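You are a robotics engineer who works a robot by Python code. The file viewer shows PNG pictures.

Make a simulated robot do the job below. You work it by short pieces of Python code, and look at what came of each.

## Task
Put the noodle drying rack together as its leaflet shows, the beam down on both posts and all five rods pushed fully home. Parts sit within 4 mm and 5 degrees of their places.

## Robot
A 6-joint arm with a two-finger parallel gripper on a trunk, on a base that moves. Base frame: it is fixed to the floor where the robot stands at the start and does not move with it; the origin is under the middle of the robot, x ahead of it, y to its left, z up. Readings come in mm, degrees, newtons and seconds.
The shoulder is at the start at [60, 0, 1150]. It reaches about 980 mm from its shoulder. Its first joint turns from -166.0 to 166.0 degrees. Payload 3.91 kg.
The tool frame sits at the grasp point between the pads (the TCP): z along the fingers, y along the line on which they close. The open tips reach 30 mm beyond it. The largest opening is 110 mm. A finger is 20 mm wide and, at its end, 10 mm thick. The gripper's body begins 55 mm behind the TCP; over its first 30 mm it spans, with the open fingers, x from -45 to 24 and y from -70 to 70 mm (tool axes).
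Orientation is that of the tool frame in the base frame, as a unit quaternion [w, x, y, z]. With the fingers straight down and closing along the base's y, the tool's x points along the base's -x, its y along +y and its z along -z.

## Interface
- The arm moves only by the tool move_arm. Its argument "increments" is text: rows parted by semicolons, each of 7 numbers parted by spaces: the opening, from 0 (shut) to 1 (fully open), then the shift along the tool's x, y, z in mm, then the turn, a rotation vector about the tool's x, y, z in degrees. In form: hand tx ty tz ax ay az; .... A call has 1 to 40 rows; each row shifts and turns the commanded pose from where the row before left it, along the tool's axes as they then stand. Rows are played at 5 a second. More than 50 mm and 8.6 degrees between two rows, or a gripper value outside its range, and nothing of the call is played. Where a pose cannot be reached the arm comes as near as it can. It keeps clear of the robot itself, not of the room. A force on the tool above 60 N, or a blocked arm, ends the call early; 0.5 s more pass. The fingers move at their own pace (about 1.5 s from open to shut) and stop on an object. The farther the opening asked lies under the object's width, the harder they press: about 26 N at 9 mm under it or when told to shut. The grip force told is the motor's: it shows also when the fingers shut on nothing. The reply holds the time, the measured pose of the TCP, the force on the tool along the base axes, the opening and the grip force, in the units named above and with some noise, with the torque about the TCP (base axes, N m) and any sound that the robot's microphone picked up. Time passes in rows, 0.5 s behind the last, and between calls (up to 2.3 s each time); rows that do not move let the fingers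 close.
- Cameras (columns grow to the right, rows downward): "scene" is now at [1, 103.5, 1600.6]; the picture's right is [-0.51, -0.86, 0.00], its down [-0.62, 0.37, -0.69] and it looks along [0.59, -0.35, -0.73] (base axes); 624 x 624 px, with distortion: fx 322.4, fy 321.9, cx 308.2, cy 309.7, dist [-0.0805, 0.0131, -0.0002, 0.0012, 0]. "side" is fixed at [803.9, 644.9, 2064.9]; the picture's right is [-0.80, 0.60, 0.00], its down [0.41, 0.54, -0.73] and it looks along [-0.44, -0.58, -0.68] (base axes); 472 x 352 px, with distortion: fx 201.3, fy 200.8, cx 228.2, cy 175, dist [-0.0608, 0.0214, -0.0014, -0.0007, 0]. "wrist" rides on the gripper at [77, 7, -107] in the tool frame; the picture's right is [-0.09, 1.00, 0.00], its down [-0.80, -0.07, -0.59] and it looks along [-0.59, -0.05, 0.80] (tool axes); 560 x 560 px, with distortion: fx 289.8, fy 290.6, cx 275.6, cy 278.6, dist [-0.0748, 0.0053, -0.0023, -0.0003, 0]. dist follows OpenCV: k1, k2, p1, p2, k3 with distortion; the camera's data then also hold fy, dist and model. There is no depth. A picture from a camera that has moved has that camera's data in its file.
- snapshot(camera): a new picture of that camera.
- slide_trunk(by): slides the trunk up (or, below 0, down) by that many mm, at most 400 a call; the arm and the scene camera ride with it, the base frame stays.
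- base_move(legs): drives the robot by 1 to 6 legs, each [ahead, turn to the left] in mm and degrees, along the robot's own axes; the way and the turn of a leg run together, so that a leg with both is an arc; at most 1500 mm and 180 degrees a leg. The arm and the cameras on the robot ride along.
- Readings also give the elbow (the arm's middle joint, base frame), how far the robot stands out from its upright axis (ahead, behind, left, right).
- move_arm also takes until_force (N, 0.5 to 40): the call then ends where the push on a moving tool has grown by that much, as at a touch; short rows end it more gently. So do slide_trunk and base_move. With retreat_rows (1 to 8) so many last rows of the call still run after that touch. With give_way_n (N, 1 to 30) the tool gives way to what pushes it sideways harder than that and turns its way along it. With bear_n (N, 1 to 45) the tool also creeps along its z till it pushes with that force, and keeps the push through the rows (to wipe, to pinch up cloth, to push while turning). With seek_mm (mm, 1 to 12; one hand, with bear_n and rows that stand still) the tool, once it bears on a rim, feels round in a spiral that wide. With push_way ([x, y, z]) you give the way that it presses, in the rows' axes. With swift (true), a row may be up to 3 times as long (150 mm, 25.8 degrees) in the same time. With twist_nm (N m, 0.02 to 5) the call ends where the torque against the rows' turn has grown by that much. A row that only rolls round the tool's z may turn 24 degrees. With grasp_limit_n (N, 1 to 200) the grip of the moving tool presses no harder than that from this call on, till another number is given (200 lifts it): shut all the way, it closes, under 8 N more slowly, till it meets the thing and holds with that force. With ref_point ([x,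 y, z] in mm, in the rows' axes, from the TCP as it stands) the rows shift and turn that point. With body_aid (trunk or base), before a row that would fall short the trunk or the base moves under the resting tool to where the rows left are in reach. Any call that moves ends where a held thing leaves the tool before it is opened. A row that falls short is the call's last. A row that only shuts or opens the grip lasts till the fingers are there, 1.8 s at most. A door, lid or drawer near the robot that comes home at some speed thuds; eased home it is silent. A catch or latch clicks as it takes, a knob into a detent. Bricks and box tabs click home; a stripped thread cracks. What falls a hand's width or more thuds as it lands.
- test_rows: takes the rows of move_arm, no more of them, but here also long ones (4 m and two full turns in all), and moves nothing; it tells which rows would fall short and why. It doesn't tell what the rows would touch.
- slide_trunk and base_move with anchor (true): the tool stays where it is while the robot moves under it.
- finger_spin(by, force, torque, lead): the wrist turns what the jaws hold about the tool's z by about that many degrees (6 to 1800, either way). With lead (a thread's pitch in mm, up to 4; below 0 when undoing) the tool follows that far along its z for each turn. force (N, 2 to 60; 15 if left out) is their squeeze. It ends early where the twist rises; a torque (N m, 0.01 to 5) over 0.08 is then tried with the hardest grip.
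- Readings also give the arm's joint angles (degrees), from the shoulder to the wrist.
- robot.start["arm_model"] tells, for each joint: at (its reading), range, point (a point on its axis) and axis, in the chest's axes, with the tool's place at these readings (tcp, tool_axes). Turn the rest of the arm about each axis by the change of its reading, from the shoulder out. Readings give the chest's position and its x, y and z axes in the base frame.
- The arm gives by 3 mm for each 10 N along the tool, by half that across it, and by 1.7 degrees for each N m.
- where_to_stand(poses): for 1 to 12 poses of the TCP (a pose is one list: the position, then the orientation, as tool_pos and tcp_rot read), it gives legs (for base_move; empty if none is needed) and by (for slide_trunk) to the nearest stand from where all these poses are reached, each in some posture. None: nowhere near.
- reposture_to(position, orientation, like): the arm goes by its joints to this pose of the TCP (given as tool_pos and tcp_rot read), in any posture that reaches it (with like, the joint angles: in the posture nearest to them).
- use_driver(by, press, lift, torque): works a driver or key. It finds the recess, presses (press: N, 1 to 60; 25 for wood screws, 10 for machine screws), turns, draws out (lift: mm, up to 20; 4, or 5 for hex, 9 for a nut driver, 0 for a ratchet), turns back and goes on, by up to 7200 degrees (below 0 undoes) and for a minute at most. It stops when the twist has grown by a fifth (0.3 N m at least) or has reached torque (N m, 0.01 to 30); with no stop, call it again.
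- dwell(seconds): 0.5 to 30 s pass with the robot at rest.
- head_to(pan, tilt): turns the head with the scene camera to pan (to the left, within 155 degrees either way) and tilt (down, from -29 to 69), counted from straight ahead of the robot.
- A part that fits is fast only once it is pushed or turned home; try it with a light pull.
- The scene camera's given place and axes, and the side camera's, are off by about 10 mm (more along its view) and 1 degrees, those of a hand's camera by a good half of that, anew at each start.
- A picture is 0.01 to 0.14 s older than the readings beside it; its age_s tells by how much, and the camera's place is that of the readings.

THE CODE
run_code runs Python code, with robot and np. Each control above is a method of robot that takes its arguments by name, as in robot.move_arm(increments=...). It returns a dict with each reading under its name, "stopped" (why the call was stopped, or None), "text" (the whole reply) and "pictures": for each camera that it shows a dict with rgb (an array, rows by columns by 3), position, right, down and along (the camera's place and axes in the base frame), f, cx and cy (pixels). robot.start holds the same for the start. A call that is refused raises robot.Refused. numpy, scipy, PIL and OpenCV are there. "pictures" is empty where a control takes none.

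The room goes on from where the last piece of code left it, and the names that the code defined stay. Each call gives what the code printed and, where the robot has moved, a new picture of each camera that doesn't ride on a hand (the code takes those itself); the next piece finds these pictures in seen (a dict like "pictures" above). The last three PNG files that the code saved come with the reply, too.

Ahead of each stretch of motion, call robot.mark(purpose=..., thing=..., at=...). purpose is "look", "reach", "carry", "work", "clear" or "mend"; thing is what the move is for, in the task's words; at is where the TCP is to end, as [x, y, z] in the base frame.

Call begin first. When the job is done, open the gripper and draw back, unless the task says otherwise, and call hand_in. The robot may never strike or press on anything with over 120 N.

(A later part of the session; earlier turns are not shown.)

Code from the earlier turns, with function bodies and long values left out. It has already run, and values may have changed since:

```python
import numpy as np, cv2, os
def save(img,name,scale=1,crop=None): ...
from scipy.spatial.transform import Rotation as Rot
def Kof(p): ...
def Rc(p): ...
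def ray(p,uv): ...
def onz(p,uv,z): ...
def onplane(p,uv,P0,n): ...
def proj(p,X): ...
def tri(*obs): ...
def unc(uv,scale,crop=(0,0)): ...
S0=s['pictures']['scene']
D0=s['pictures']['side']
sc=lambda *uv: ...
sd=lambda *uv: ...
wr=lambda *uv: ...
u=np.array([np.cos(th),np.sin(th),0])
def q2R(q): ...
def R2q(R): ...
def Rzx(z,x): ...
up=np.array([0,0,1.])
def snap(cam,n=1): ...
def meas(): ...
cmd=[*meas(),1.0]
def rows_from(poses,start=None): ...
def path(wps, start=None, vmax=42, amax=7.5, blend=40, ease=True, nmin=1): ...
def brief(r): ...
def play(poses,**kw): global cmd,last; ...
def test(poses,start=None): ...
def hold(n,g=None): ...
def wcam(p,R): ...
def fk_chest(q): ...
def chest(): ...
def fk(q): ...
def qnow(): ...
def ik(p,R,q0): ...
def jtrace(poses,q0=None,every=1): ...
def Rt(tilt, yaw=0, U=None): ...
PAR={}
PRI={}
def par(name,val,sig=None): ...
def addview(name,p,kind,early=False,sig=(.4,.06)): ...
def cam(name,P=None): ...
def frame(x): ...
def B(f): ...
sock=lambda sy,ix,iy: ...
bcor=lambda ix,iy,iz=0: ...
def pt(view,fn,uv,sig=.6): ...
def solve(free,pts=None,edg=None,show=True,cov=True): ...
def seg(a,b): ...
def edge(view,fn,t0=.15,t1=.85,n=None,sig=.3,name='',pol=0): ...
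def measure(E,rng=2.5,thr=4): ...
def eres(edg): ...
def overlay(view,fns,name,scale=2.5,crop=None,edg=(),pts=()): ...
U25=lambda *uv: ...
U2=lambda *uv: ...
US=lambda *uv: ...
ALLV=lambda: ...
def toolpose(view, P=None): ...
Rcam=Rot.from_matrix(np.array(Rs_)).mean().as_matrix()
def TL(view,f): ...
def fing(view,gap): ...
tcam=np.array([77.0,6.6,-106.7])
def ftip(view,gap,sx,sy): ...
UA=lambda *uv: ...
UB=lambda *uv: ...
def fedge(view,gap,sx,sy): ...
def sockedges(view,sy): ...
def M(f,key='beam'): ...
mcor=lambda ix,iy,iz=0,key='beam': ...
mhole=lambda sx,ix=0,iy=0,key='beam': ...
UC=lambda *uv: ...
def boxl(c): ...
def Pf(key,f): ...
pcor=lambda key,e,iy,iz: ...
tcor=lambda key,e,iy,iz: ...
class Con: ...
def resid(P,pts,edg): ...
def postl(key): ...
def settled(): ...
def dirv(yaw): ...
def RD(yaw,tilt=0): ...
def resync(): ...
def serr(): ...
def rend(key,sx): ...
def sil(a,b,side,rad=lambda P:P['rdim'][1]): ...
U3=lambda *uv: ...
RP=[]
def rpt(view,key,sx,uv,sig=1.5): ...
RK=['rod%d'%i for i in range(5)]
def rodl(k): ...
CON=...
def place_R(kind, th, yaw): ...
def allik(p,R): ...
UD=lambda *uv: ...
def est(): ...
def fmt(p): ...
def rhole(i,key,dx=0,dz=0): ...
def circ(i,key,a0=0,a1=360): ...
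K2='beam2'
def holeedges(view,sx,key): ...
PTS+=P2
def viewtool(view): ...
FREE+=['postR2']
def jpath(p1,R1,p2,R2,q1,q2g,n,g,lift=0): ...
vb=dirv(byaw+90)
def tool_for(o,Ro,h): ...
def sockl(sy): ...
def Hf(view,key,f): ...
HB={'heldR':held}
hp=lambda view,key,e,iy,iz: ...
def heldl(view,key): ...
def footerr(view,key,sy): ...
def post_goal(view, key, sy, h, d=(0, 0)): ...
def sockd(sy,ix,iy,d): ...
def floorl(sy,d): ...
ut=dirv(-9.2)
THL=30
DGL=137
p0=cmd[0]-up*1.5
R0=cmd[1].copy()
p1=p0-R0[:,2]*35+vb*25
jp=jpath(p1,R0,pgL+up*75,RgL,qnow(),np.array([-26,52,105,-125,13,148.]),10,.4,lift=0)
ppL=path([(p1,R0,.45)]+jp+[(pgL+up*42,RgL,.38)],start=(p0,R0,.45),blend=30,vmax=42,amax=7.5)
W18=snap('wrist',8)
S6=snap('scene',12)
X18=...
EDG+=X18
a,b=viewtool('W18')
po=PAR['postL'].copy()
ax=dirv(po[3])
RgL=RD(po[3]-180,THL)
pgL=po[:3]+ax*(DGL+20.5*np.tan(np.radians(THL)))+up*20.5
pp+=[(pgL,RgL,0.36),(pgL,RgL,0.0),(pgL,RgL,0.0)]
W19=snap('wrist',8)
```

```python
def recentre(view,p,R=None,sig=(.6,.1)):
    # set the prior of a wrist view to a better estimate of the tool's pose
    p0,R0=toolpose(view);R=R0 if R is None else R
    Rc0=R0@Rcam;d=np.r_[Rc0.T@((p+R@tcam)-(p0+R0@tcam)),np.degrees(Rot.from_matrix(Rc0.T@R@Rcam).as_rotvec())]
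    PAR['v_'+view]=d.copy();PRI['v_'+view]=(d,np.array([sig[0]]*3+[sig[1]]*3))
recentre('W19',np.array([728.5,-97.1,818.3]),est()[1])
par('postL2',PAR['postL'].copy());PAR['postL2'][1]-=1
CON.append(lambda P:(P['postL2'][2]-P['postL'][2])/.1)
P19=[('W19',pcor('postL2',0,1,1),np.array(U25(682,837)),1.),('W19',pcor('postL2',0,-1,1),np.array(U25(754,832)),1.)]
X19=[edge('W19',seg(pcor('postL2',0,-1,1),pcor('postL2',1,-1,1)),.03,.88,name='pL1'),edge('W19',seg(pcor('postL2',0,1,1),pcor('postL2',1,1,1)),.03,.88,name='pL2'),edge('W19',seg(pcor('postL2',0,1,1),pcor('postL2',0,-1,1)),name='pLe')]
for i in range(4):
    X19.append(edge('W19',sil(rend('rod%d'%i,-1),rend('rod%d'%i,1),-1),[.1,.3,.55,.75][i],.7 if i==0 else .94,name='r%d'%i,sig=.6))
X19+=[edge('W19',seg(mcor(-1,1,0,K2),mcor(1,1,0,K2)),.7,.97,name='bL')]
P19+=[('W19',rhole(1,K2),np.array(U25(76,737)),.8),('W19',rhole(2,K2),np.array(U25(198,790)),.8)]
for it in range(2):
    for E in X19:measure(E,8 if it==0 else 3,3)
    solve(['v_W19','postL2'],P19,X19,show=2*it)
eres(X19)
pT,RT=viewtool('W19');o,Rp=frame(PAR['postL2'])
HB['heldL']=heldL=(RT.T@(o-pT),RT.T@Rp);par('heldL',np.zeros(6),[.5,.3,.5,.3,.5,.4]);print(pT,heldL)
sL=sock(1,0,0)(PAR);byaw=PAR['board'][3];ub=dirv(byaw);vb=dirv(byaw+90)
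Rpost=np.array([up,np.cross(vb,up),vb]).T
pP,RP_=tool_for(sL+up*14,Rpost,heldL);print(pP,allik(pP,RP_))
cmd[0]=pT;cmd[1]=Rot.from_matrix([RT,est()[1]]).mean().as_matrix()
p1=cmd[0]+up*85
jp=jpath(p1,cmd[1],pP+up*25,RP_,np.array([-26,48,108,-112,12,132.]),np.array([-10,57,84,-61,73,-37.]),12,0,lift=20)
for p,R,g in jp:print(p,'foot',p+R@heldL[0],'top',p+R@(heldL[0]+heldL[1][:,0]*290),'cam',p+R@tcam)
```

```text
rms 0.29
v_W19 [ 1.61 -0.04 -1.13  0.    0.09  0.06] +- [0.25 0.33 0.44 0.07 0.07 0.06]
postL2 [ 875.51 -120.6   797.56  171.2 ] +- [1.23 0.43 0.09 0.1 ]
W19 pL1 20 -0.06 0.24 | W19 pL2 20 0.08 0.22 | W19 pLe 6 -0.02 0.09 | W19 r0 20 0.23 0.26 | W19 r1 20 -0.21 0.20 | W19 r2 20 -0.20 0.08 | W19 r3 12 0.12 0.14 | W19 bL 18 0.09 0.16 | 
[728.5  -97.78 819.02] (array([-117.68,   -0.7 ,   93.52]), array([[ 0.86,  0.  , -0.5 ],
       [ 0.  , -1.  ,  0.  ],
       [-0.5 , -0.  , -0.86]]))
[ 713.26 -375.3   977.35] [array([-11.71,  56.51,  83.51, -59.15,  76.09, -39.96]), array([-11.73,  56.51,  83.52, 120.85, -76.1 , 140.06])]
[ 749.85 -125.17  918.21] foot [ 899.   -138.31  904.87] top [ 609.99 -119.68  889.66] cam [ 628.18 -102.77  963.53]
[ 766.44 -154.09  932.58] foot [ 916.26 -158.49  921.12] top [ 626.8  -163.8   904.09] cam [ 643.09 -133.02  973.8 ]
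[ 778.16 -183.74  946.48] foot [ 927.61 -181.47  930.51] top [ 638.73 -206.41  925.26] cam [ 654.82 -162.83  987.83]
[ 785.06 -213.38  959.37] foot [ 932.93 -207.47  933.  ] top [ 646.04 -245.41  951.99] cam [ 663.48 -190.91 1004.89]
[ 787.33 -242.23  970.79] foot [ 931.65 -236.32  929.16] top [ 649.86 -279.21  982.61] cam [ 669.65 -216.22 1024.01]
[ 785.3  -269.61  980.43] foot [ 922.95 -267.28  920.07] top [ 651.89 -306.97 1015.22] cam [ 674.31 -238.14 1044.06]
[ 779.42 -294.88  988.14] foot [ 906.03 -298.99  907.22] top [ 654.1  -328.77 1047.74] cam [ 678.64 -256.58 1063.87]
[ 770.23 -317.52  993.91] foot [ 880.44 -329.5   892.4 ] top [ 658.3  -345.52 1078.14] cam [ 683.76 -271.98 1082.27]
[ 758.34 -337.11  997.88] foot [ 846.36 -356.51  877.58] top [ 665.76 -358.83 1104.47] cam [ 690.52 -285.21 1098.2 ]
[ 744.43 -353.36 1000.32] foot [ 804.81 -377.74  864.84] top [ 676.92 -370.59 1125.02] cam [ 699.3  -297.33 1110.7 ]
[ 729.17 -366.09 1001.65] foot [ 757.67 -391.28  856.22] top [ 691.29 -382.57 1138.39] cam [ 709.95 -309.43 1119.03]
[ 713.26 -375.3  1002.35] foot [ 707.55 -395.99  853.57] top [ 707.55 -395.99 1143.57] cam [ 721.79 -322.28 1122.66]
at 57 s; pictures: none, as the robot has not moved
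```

```python
print('sill end',tri((cam('W10'),U25(1216,546)),(cam('S6'),(345,221))),tri((cam('W10'),U25(1219,588)),(cam('S6'),unc((432,8),8,(290,220)))))
pe=pP+up*25
jp2=[(p1+(pe-p1)*(i+1)/12+up*28*np.sin(np.pi*(i+1)/12),R,0) for i,(p,R,g) in enumerate(jp)]
pp=path([(cmd[0]+up*70,cmd[1],0)]+jp2+[(pP,RP_,0)],blend=30,vmax=38,amax=6.8)
for p,R,g in pp[::2]:print(p,'foot',p+R@heldL[0],'a %.0f'%((p+R@heldL[0])@u),'top',p+R@(heldL[0]+heldL[1][:,0]*290))
print(len(pp));jtrace(pp,every=1);test(pp)
```

```text
sill end (array([ 842.42, -994.62,  905.72]), [5.3, 5.3]) (array([ 828.65, -964.11,  928.68]), [1.4, 1.4])
[728.5  -97.78 831.73] foot [ 875.51 -120.6   810.22] a 883 top [588.92 -76.24 810.31]
[ 728.27 -101.95  889.85] foot [ 875.75 -123.14  869.93] a 884 top [588.52 -83.2  866.96]
[ 726.84 -127.92  923.71] foot [ 876.25 -138.49  911.01] a 887 top [ 586.92 -127.    894.98]
[ 725.32 -155.66  941.44] foot [ 875.02 -156.6   927.86] a 889 top [ 585.66 -172.05  916.32]
[ 723.81 -183.15  957.11] foot [ 872.25 -178.18  933.94] a 890 top [ 584.52 -212.52  945.36]
[ 722.33 -210.14  970.37] foot [ 867.17 -204.11  930.63] a 889 top [ 584.52 -246.55  979.67]
[ 720.87 -236.67  981.01] foot [ 858.28 -234.36  920.1 ] a 886 top [ 587.57 -273.98 1016.27]
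[ 719.44 -262.69  989.02] foot [ 844.   -267.63  905.02] a 878 top [ 595.7  -296.   1052.13]
[ 718.06 -287.93  994.61] foot [ 823.61 -301.36  888.43] a 863 top [ 610.09 -314.74 1084.21]
[ 716.71 -312.42  998.22] foot [ 797.28 -333.11  873.02] a 843 top [ 630.8  -333.   1110.47]
[ 715.41 -336.23 1000.4 ] foot [ 766.13 -360.83  861.06] a 817 top [ 656.8  -353.26 1129.55]
[ 714.14 -359.31 1001.69] foot [ 732.17 -383.1   854.37] a 788 top [ 686.06 -377.08 1140.62]
[ 713.26 -375.29  990.22] foot [ 707.57 -395.98  841.45] a 766 top [ 707.54 -395.97 1131.45]
26
0 [728.5  -97.78 831.73] [ -25.72   55.01  106.98 -133.44   14.97  153.7 ] e0.0 dq2
1 [728.5  -97.78 858.96] [ -25.72   51.46  108.33 -126.82   13.55  146.87] e0.0 dq7
2 [ 728.27 -101.95  889.85] [ -25.71   47.55  109.8  -116.51   13.35  134.77] e0.0 dq12
3 [ 727.6  -114.04  910.12] [ -25.66   45.13  111.25 -111.31   16.25  124.87] e0.0 dq10
4 [ 726.84 -127.92  923.71] [ -25.58   43.7   112.34 -108.67   19.86  116.92] e0.0 dq8
5 [ 726.08 -141.79  932.88] [ -25.49   42.95  113.   -106.48   23.51  109.49] e0.0 dq7
6 [ 725.32 -155.66  941.44] [ -25.37   42.4   113.32 -103.82   27.04  101.58] e0.0 dq8
7 [ 724.56 -169.47  949.56] [ -25.2    42.01  113.34 -100.91   30.47   93.41] e0.0 dq8
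8 [ 723.81 -183.15  957.11] [-24.97  41.79 113.06 -97.83  33.78  85.05] e0.0 dq8
9 [ 723.07 -196.7   964.06] [-24.66  41.73 112.51 -94.73  36.98  76.64] e0.0 dq8
10 [ 722.33 -210.14  970.37] [-24.27  41.83 111.69 -91.62  40.11  68.17] e0.0 dq8
11 [ 721.6  -223.46  976.01] [-23.79  42.08 110.64 -88.54  43.15  59.68] e0.0 dq8
12 [ 720.87 -236.67  981.01] [-23.22  42.48 109.37 -85.56  46.13  51.22] e0.0 dq8
13 [ 720.15 -249.77  985.32] [-22.55  43.01 107.89 -82.62  49.04  42.72] e0.0 dq8
14 [ 719.44 -262.69  989.02] [-21.8   43.66 106.24 -79.83  51.89  34.32] e0.0 dq8
15 [ 718.75 -275.41  992.08] [-20.96  44.42 104.41 -77.12  54.68  25.97] e0.0 dq8
16 [ 718.06 -287.93  994.61] [-20.05  45.28 102.45 -74.54  57.41  17.71] e0.0 dq8
17 [ 717.38 -300.27  996.62] [-19.08  46.23 100.34 -72.05  60.1    9.5 ] e0.0 dq8
18 [ 716.71 -312.42  998.22] [-18.04  47.26  98.11 -69.68  62.75   1.35] e0.0 dq8
19 [ 716.05 -324.41  999.45] [-16.95  48.36  95.75 -67.41  65.39  -6.74] e0.0 dq8
20 [ 715.41 -336.23 1000.4 ] [-15.81  49.51  93.3  -65.23  68.   -14.78] e0.0 dq8
21 [ 714.77 -347.88 1001.12] [-14.63  50.74  90.72 -63.16  70.63 -22.77] e0.0 dq8
22 [ 714.14 -359.31 1001.69] [-13.43  52.    88.07 -61.2   73.23 -30.68] e0.0 dq8
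23 [ 713.55 -370.01 1000.35] [-12.27  53.44  85.4  -59.49  75.68 -37.98] e0.0 dq7
24 [ 713.26 -375.29  990.22] [-11.71  55.17  83.85 -58.94  76.6  -40.83] e0.0 dq3
25 [ 713.26 -375.3   977.35] [-11.71  56.51  83.51 -59.15  76.09 -39.96] e0.0 dq1
every row is in reach
at 57 s; pictures: scene, side
```

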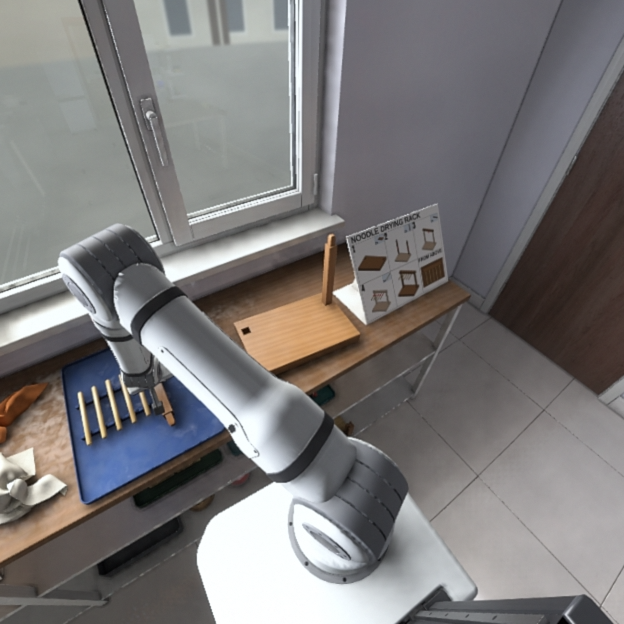

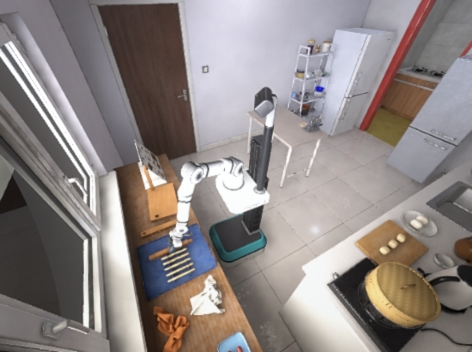

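```python
robot.mark(purpose='carry',thing='second post',at=fmt(pP-up*38))
play(pp+[pp[-1]]);serr()
W20=snap('wrist',8);addview('W20',W20,'wrist',sig=(.7,.1));recentre('W20',*est())
overlay('W20',sockl(1)+boxl(bcor)+heldl('W20','heldL'),'a.png',2.5)
save(W20['rgb'],'b.png',10,(220,280,350,360))
```

```text
t 62.6 pos [714.4, -376.5, 977.0] F [0.3, -0.6, -1.2] T [0.03, -0.03, 0.0] gap 25.6 grip 26.2 J [-11.7, 57.0, 0.0, 82.6, -59.1, 76.5, -40.5] stop None
   > joints allow a turn about the tool's z of: [210.0, -130.0]
   err [ 1.14 -1.2  -0.35] [-0.12  0.27  0.03]
settled [ 716.4  -376.32  975.3 ] off [ 3.14 -1.02 -2.05] [-0.09  0.15  0.05]
at 63 s; pictures: scene, side, a.png, b.png
```

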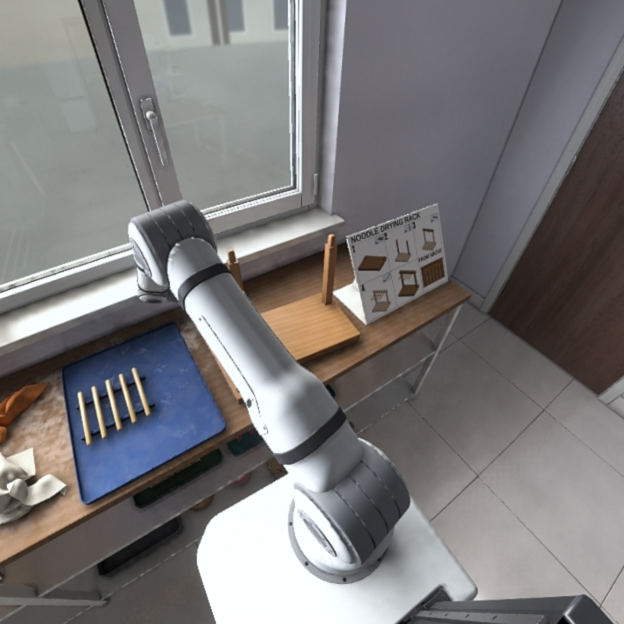

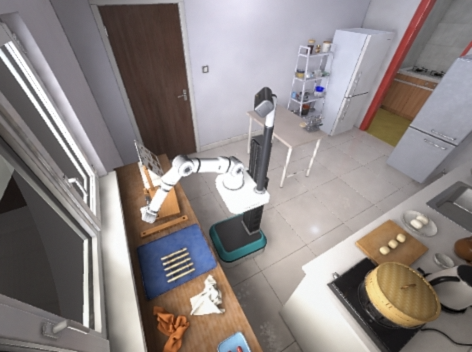

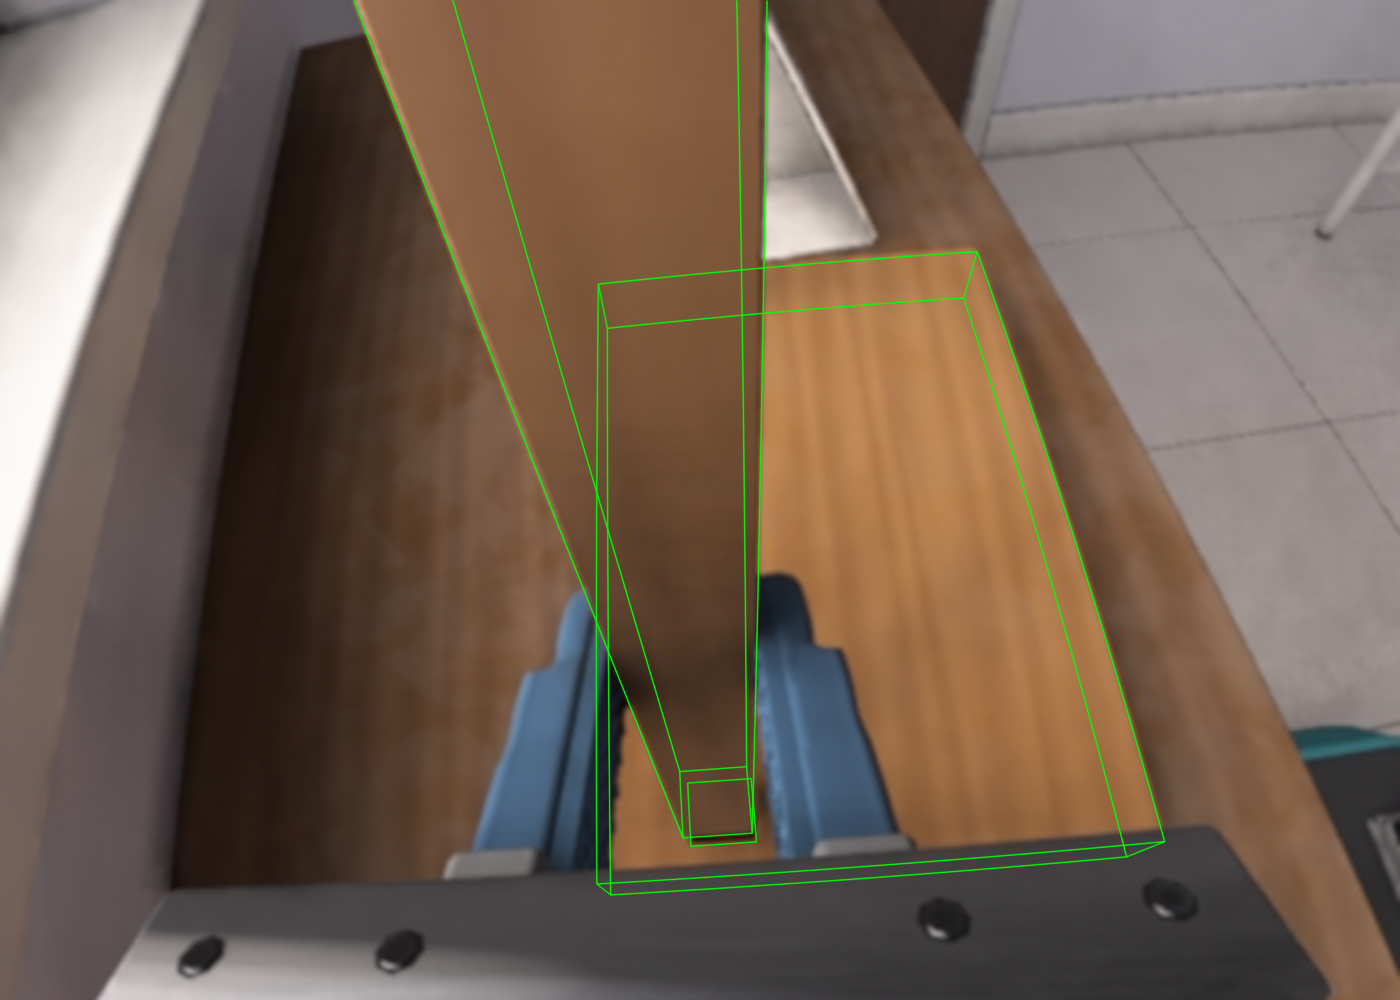

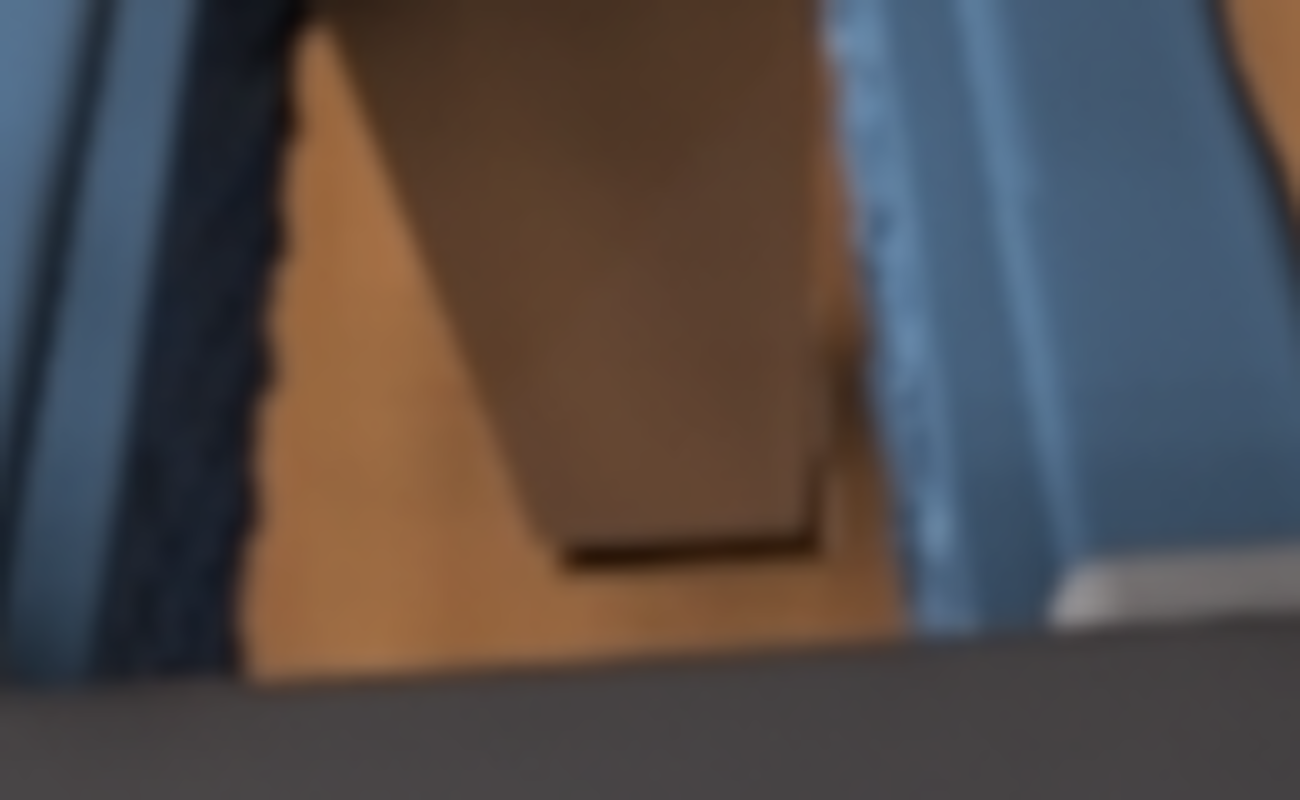

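```python
vw='W20';UE=lambda *uv:unc(uv,10,(220,280))
X20=[edge(vw,seg(bcor(-1,-1),bcor(-1,1)),.05,.93,name='near'),edge(vw,seg(bcor(-1,-1),bcor(1,-1)),.03,.5,name='R'),edge(vw,seg(sock(1,-1,1),sock(1,1,1)),.15,.85,name='sock',sig=.25)]
H20=[edge(vw,seg(hp(vw,'heldL',0,1,1),hp(vw,'heldL',1,1,1)),.02,.25,name='h1'),edge(vw,seg(hp(vw,'heldL',0,1,1),hp(vw,'heldL',1,1,1)),.6,.88,name='h1b'),edge(vw,seg(hp(vw,'heldL',0,-1,1),hp(vw,'heldL',1,-1,1)),.6,.78,name='h2')]
for E in X20[:2]+H20:measure(E,3,3)
X20[2]['pol']=0
c=cam(vw)
for E in X20[2:]:
    for pol in(1,-1):
        E['pol']=pol;measure(E,3,3);print(pol,E['uv'][:,1] if len(E['uv']) else None)
E=edge(vw,seg(hp(vw,'heldL',0,-1,1),hp(vw,'heldL',0,1,1)),name='he');print(proj(c,E['fn'](PAR,E['t_all'],c))[:,1]);print(proj(c,X20[2]['fn'](PAR,X20[2]['t_all'],c))[:,1])
print(W20['rgb'][328:342,286:291].mean(1).round())
eres(X20[:2]+H20)
```

```text
1 None
-1 [335.63 335.78 336.03 336.37 336.52 336.66]
[333.06 333.33 333.6  333.86 334.13 334.39]
[336.53 336.78 337.03 337.27 337.52 337.76]
[[100.  70.  50.]
 [100.  70.  50.]
 [ 99.  70.  50.]
 [ 99.  70.  51.]
 [ 95.  67.  49.]
 [ 80.  56.  40.]
 [ 58.  36.  21.]
 [ 51.  28.  12.]
 [ 76.  49.  29.]
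 [105.  71.  46.]
 [121.  83.  54.]
 [127.  86.  55.]
 [130.  87.  56.]
 [131.  88.  56.]]
W20 near 20 0.46 0.11 | W20 R 15 -1.64 0.06 | W20 h1 6 -0.72 0.07 | W20 h1b 20 -0.40 1.34 | W20 h2 20 0.40 0.36 |
at 63 s; pictures: none, as the robot has not moved
```

```python
E=edge(vw,seg(hp(vw,'heldL',0,-1,1),hp(vw,'heldL',0,1,1)),name='he',sig=.3)
for pol in(1,-1):
    E['pol']=pol;measure(E,1.5,3)
    if len(E['uv'])>=4:break
print(E['uv'][:,1]);H20.append(E)
P20=[(vw,sock(1,1,1),np.array(UE(558,572)),.6),(vw,sock(1,-1,1),np.array(UE(826,552)),.5),(vw,hp(vw,'heldL',0,1,1),np.array(UE(543,543)),.6),(vw,hp(vw,'heldL',0,-1,1),np.array(UE(803,527)),.6)]
print([proj(cam(vw),f(PAR))[0]-uv for _,f,uv,_ in P20])
solve(['v_W20','heldL'],P20,X20+H20,show=2);eres(X20+H20);print([proj(cam(vw),f(PAR))[0]-uv for _,f,uv,_ in P20])
pG,RG=post_goal('W20','heldL',1,0);print(pG,cmd[0])
```

```text
[332.86 333.03 333.3  333.67 333.93 333.99]
[array([0.51, 1.27]), array([-0.04,  1.51]), array([-1.17,  0.82]), array([0.52, 0.52])]
rms 0.83
v_W20 [ 0.89 -0.31 -0.11 -0.12  0.06  0.06] +- [0.44 0.44 0.46 0.07 0.07 0.08]
heldL [-0.11 -0.41 -0.35  0.01  0.13  0.14] +- [0.5  0.18 0.18 0.29 0.09 0.06]
W20 near 20 -0.01 0.11 | W20 R 15 -0.08 0.07 | W20 sock 6 0.07 0.07 | W20 h1 6 -0.17 0.07 | W20 h1b 20 0.23 1.34 | W20 h2 20 0.10 0.45 | W20 he 6 0.08 0.08 | 
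[array([0.38, 0.24]), array([-0.13,  0.45]), array([-0.74,  0.45]), array([0.93, 0.13])]
foot-socket (board axes) [ 1.45 -0.43 11.89] lean deg [ 0.29 -0.13] twist -0.010180635537068383
[ 711.34 -373.96  965.41] [ 713.26 -375.3   977.35]
at 63 s; pictures: none, as the robot has not moved
```

```python
play([(pG+up*h,RG,0) for h in(8,4.5,2.5,1.2,0,-1.2,-2.4,-3.6,-5,-7)],until_force=3)
serr();print(pG)
W21=snap('wrist',8);addview('W21',W21,'wrist',sig=(.7,.1));recentre('W21',*est())
save(W21['rgb'],'b.png',10,(220,280,350,360))
```

```text
t 64.7 pos [712.3, -375.2, 963.0] F [-0.2, 0.5, 0.2] T [-0.05, 0.02, -0.03] gap 25.6 grip 26.3 J [-11.8, 58.0, 0.0, 83.0, -59.3, 75.8, -39.2] stop stopped in row 8: the force on the tool changed by as much as was asked; the commanded pose now lies on the row's line, as far along as the tool got
   > joints allow a turn about the tool's z of: [210.0, -130.0]
   > stopped in row 8: the force on the tool changed by as much as was asked; the commanded pose now lies on the row's line, as far along as the tool got
settled [ 712.99 -374.41  964.01] off [0.69 0.79 1.01] [-0.09 -0.12  0.03]
[ 711.34 -373.96  965.41]
at 65 s; pictures: scene, side, b.png
```

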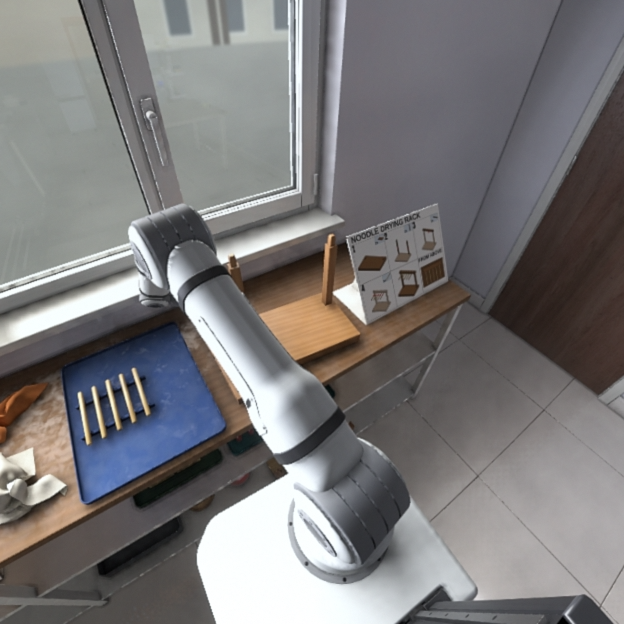

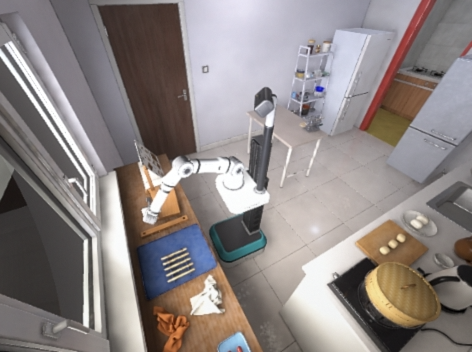

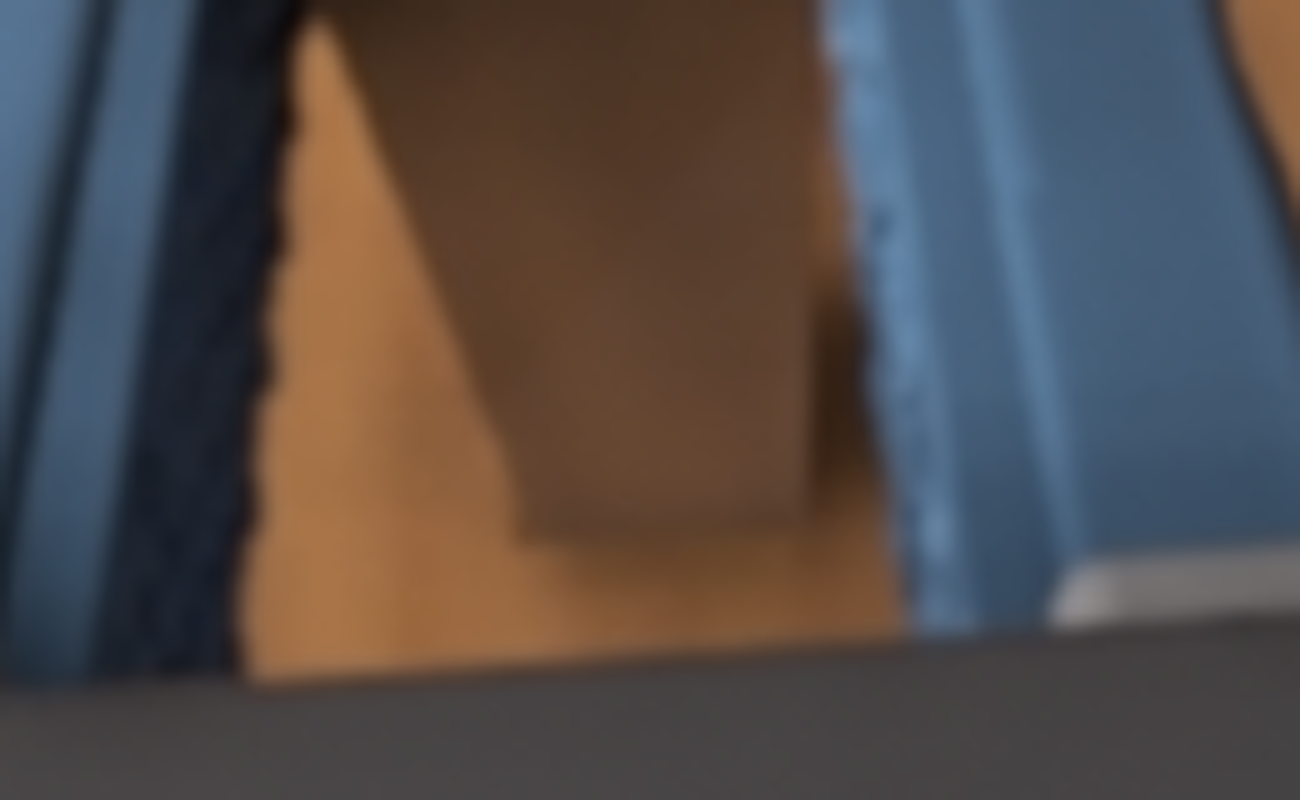

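```python
cmd[0],cmd[1]=est();c0=cmd[0].copy();R0=cmd[1].copy()
d=ub*1.1
play([(c0+d*.6+up*.6,R0,0),(c0+d+up*.4,R0,0)]+[(c0+d-up*h,R0,0) for h in(0,1,2.2,3.5,5,7)],until_force=4)
serr();print(c0)
W22=snap('wrist',8)
save(W22['rgb'],'b.png',10,(220,280,350,360))
```

```text
t 67.0 pos [713.5, -376.0, 956.8] F [-0.4, -0.2, -1.4] T [0.05, 0.0, 0.04] gap 25.6 grip 26.0 J [-11.8, 58.8, 0.0, 82.5, -59.5, 75.8, -38.9] stop None
   > joints allow a turn about the tool's z of: [210.0, -130.0]
   err [-0.2 -0.9  0.3] [-0.35  0.16  0.05]
settled [ 714.48 -375.07  957.16] off [0.77 0.03 0.65] [-0.3  -0.02  0.1 ]
[ 712.64 -374.81  963.5 ]
at 67 s; pictures: scene, side, b.png
```

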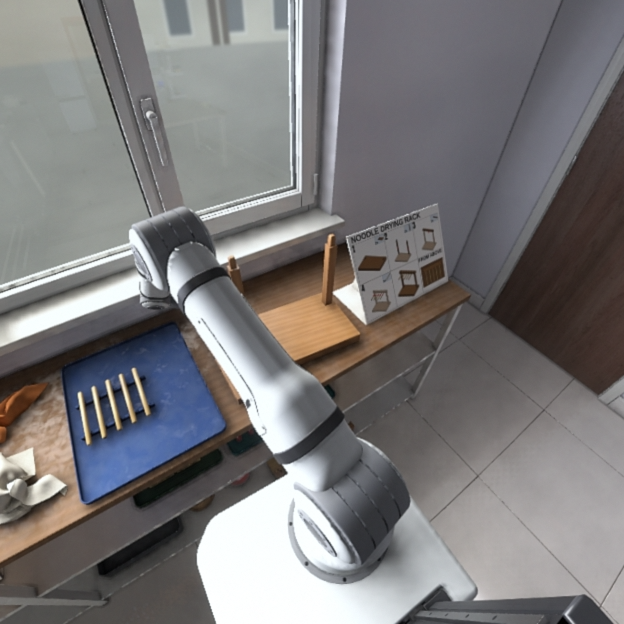

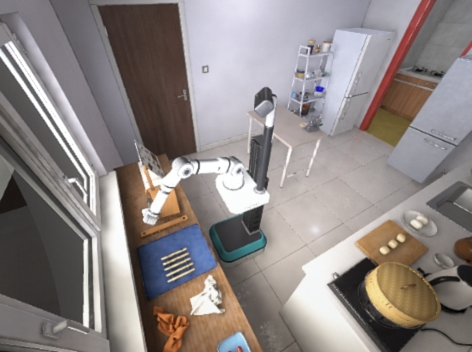

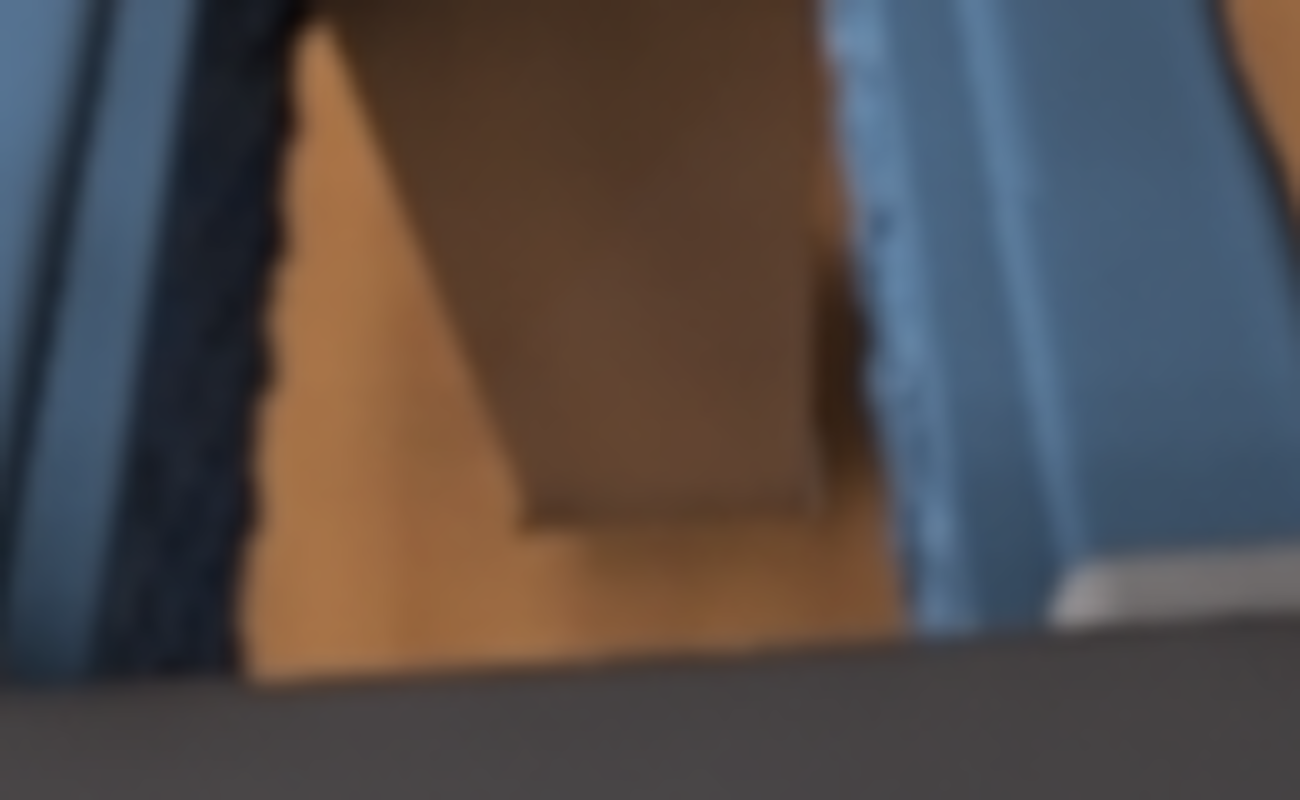

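```python
robot.mark(purpose='work',thing='second post',at=fmt(c0+d-up*24))
play([(c0+d-up*h,R0,0) for h in(10,14,18,21,23,25,27,29,31,33,35,37)],until_force=16)
serr();print('depth',c0[2]-est()[0][2])
W23=snap('wrist',8);addview('W23',W23,'wrist',sig=(.7,.1));recentre('W23',*est())
overlay('W23',sockl(1)+boxl(bcor)+heldl('W23','heldL'),'a.png',2.5)
```

```text
t 69.8 pos [713.9, -374.7, 938.3] F [-0.5, 0.4, 1.8] T [0.08, 0.14, -0.01] gap 25.6 grip 26.2 J [-11.8, 61.0, 0.0, 81.5, -59.7, 75.3, -37.9] stop stopped in row 11: the force on the tool changed by as much as was asked; the commanded pose now lies on the row's line, as far along as the tool got
   > joints allow a turn about the tool's z of: [210.0, -130.0]
   > stopped in row 11: the force on the tool changed by as much as was asked; the commanded pose now lies on the row's line, as far along as the tool got
settled [ 715.24 -375.29  938.74] off [ 1.34 -0.59  0.44] [-0.02 -0.04 -0.  ]
depth 24.985030611296793
at 70 s; pictures: scene, side, a.png
```

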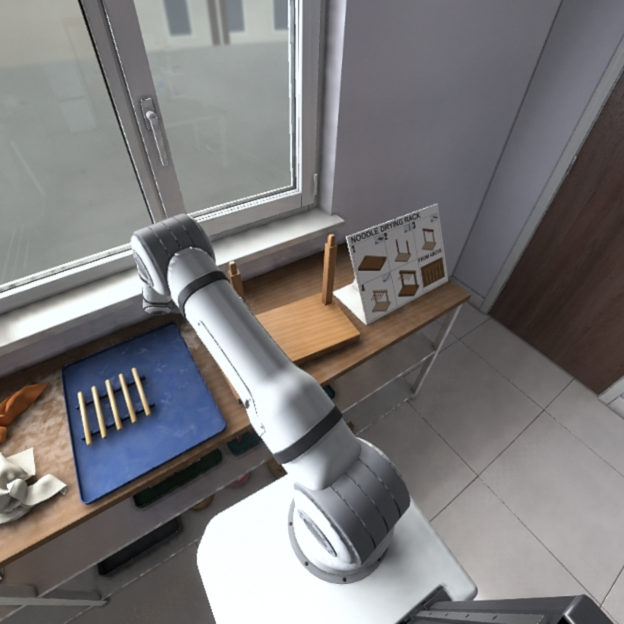

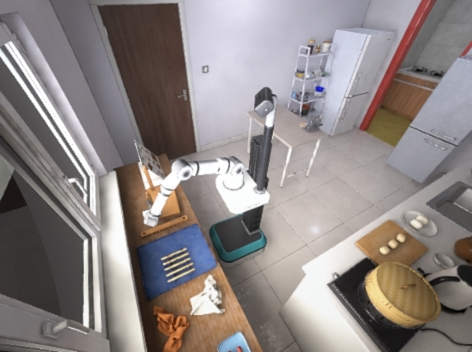

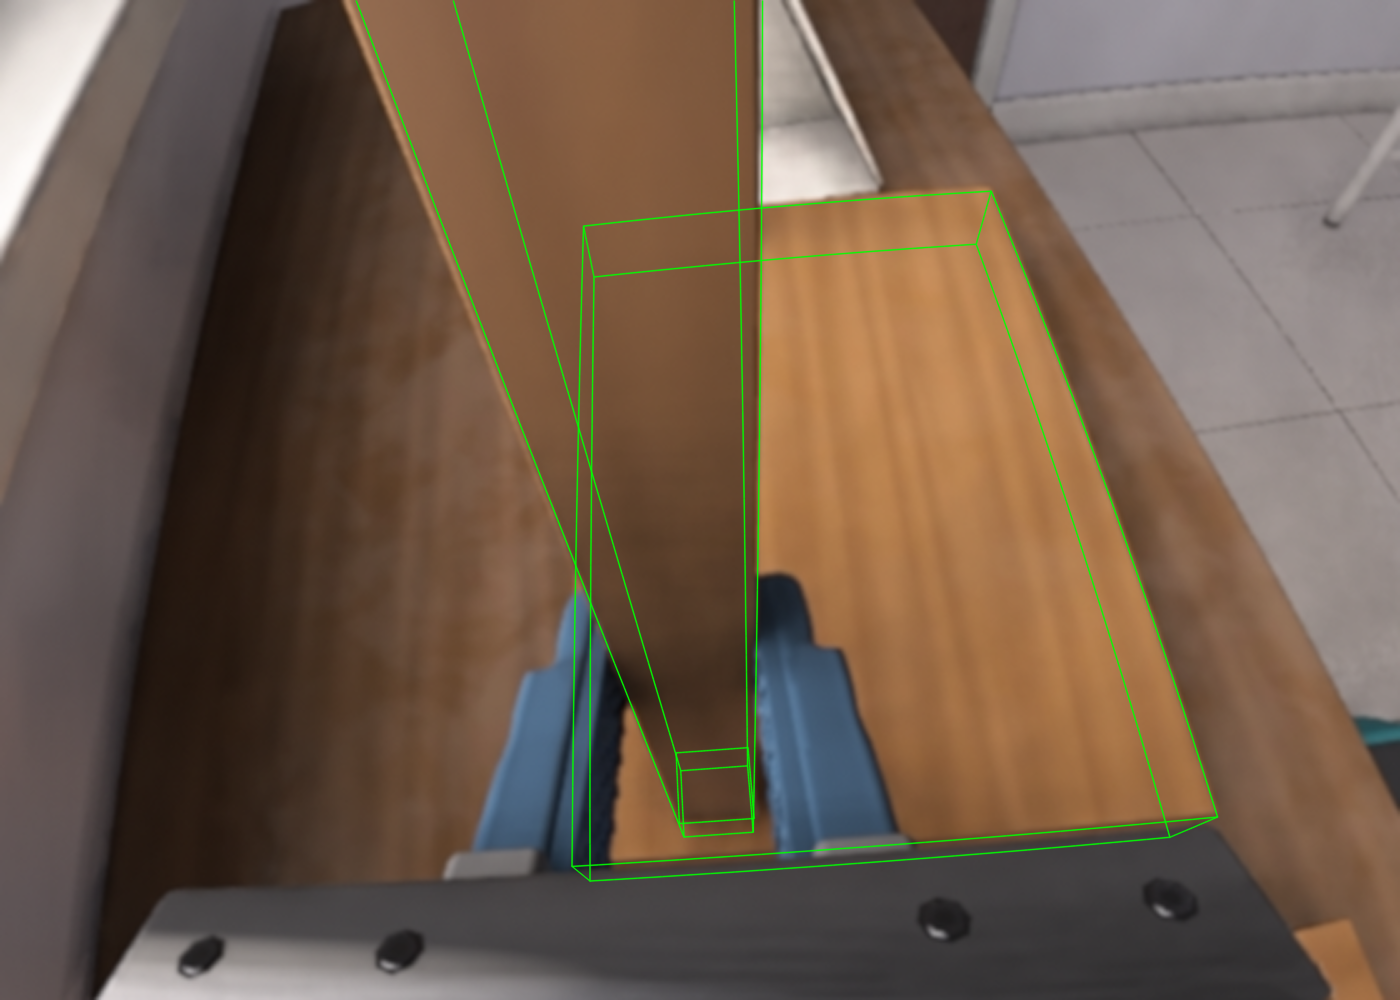

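```python
pT7,RT7=viewtool('W7')
def tl(a,b): return seg(lambda P:pT7+RT7@np.array(a,float),lambda P:pT7+RT7@np.array(b,float))
ls=[]
for z in(-55,-85,-135,-205,-260):
    ls+=[tl((-45,-70,z),(-45,70,z)),tl((24,-70,z),(24,70,z)),tl((-45,70,z),(24,70,z)),tl((-45,-70,z),(24,-70,z))]
ls+=[seg(sock(1,ix,iy),lambda P,ix=ix,iy=iy:sock(1,ix,iy)(P)+up*265) for ix in(-1,1) for iy in(-1,1)]
overlay('S3',ls,'a.png',7,(150,215,290,385))
print(RT7.T@(sL-pT7))
save(S0['rgb'],'b.png',2);
save(D0['rgb'],'c.png',12,(185,110,275,200))
```

```text
[ -32.94 -104.1     1.11]
at 70 s; pictures: a.png, b.png, c.png
```

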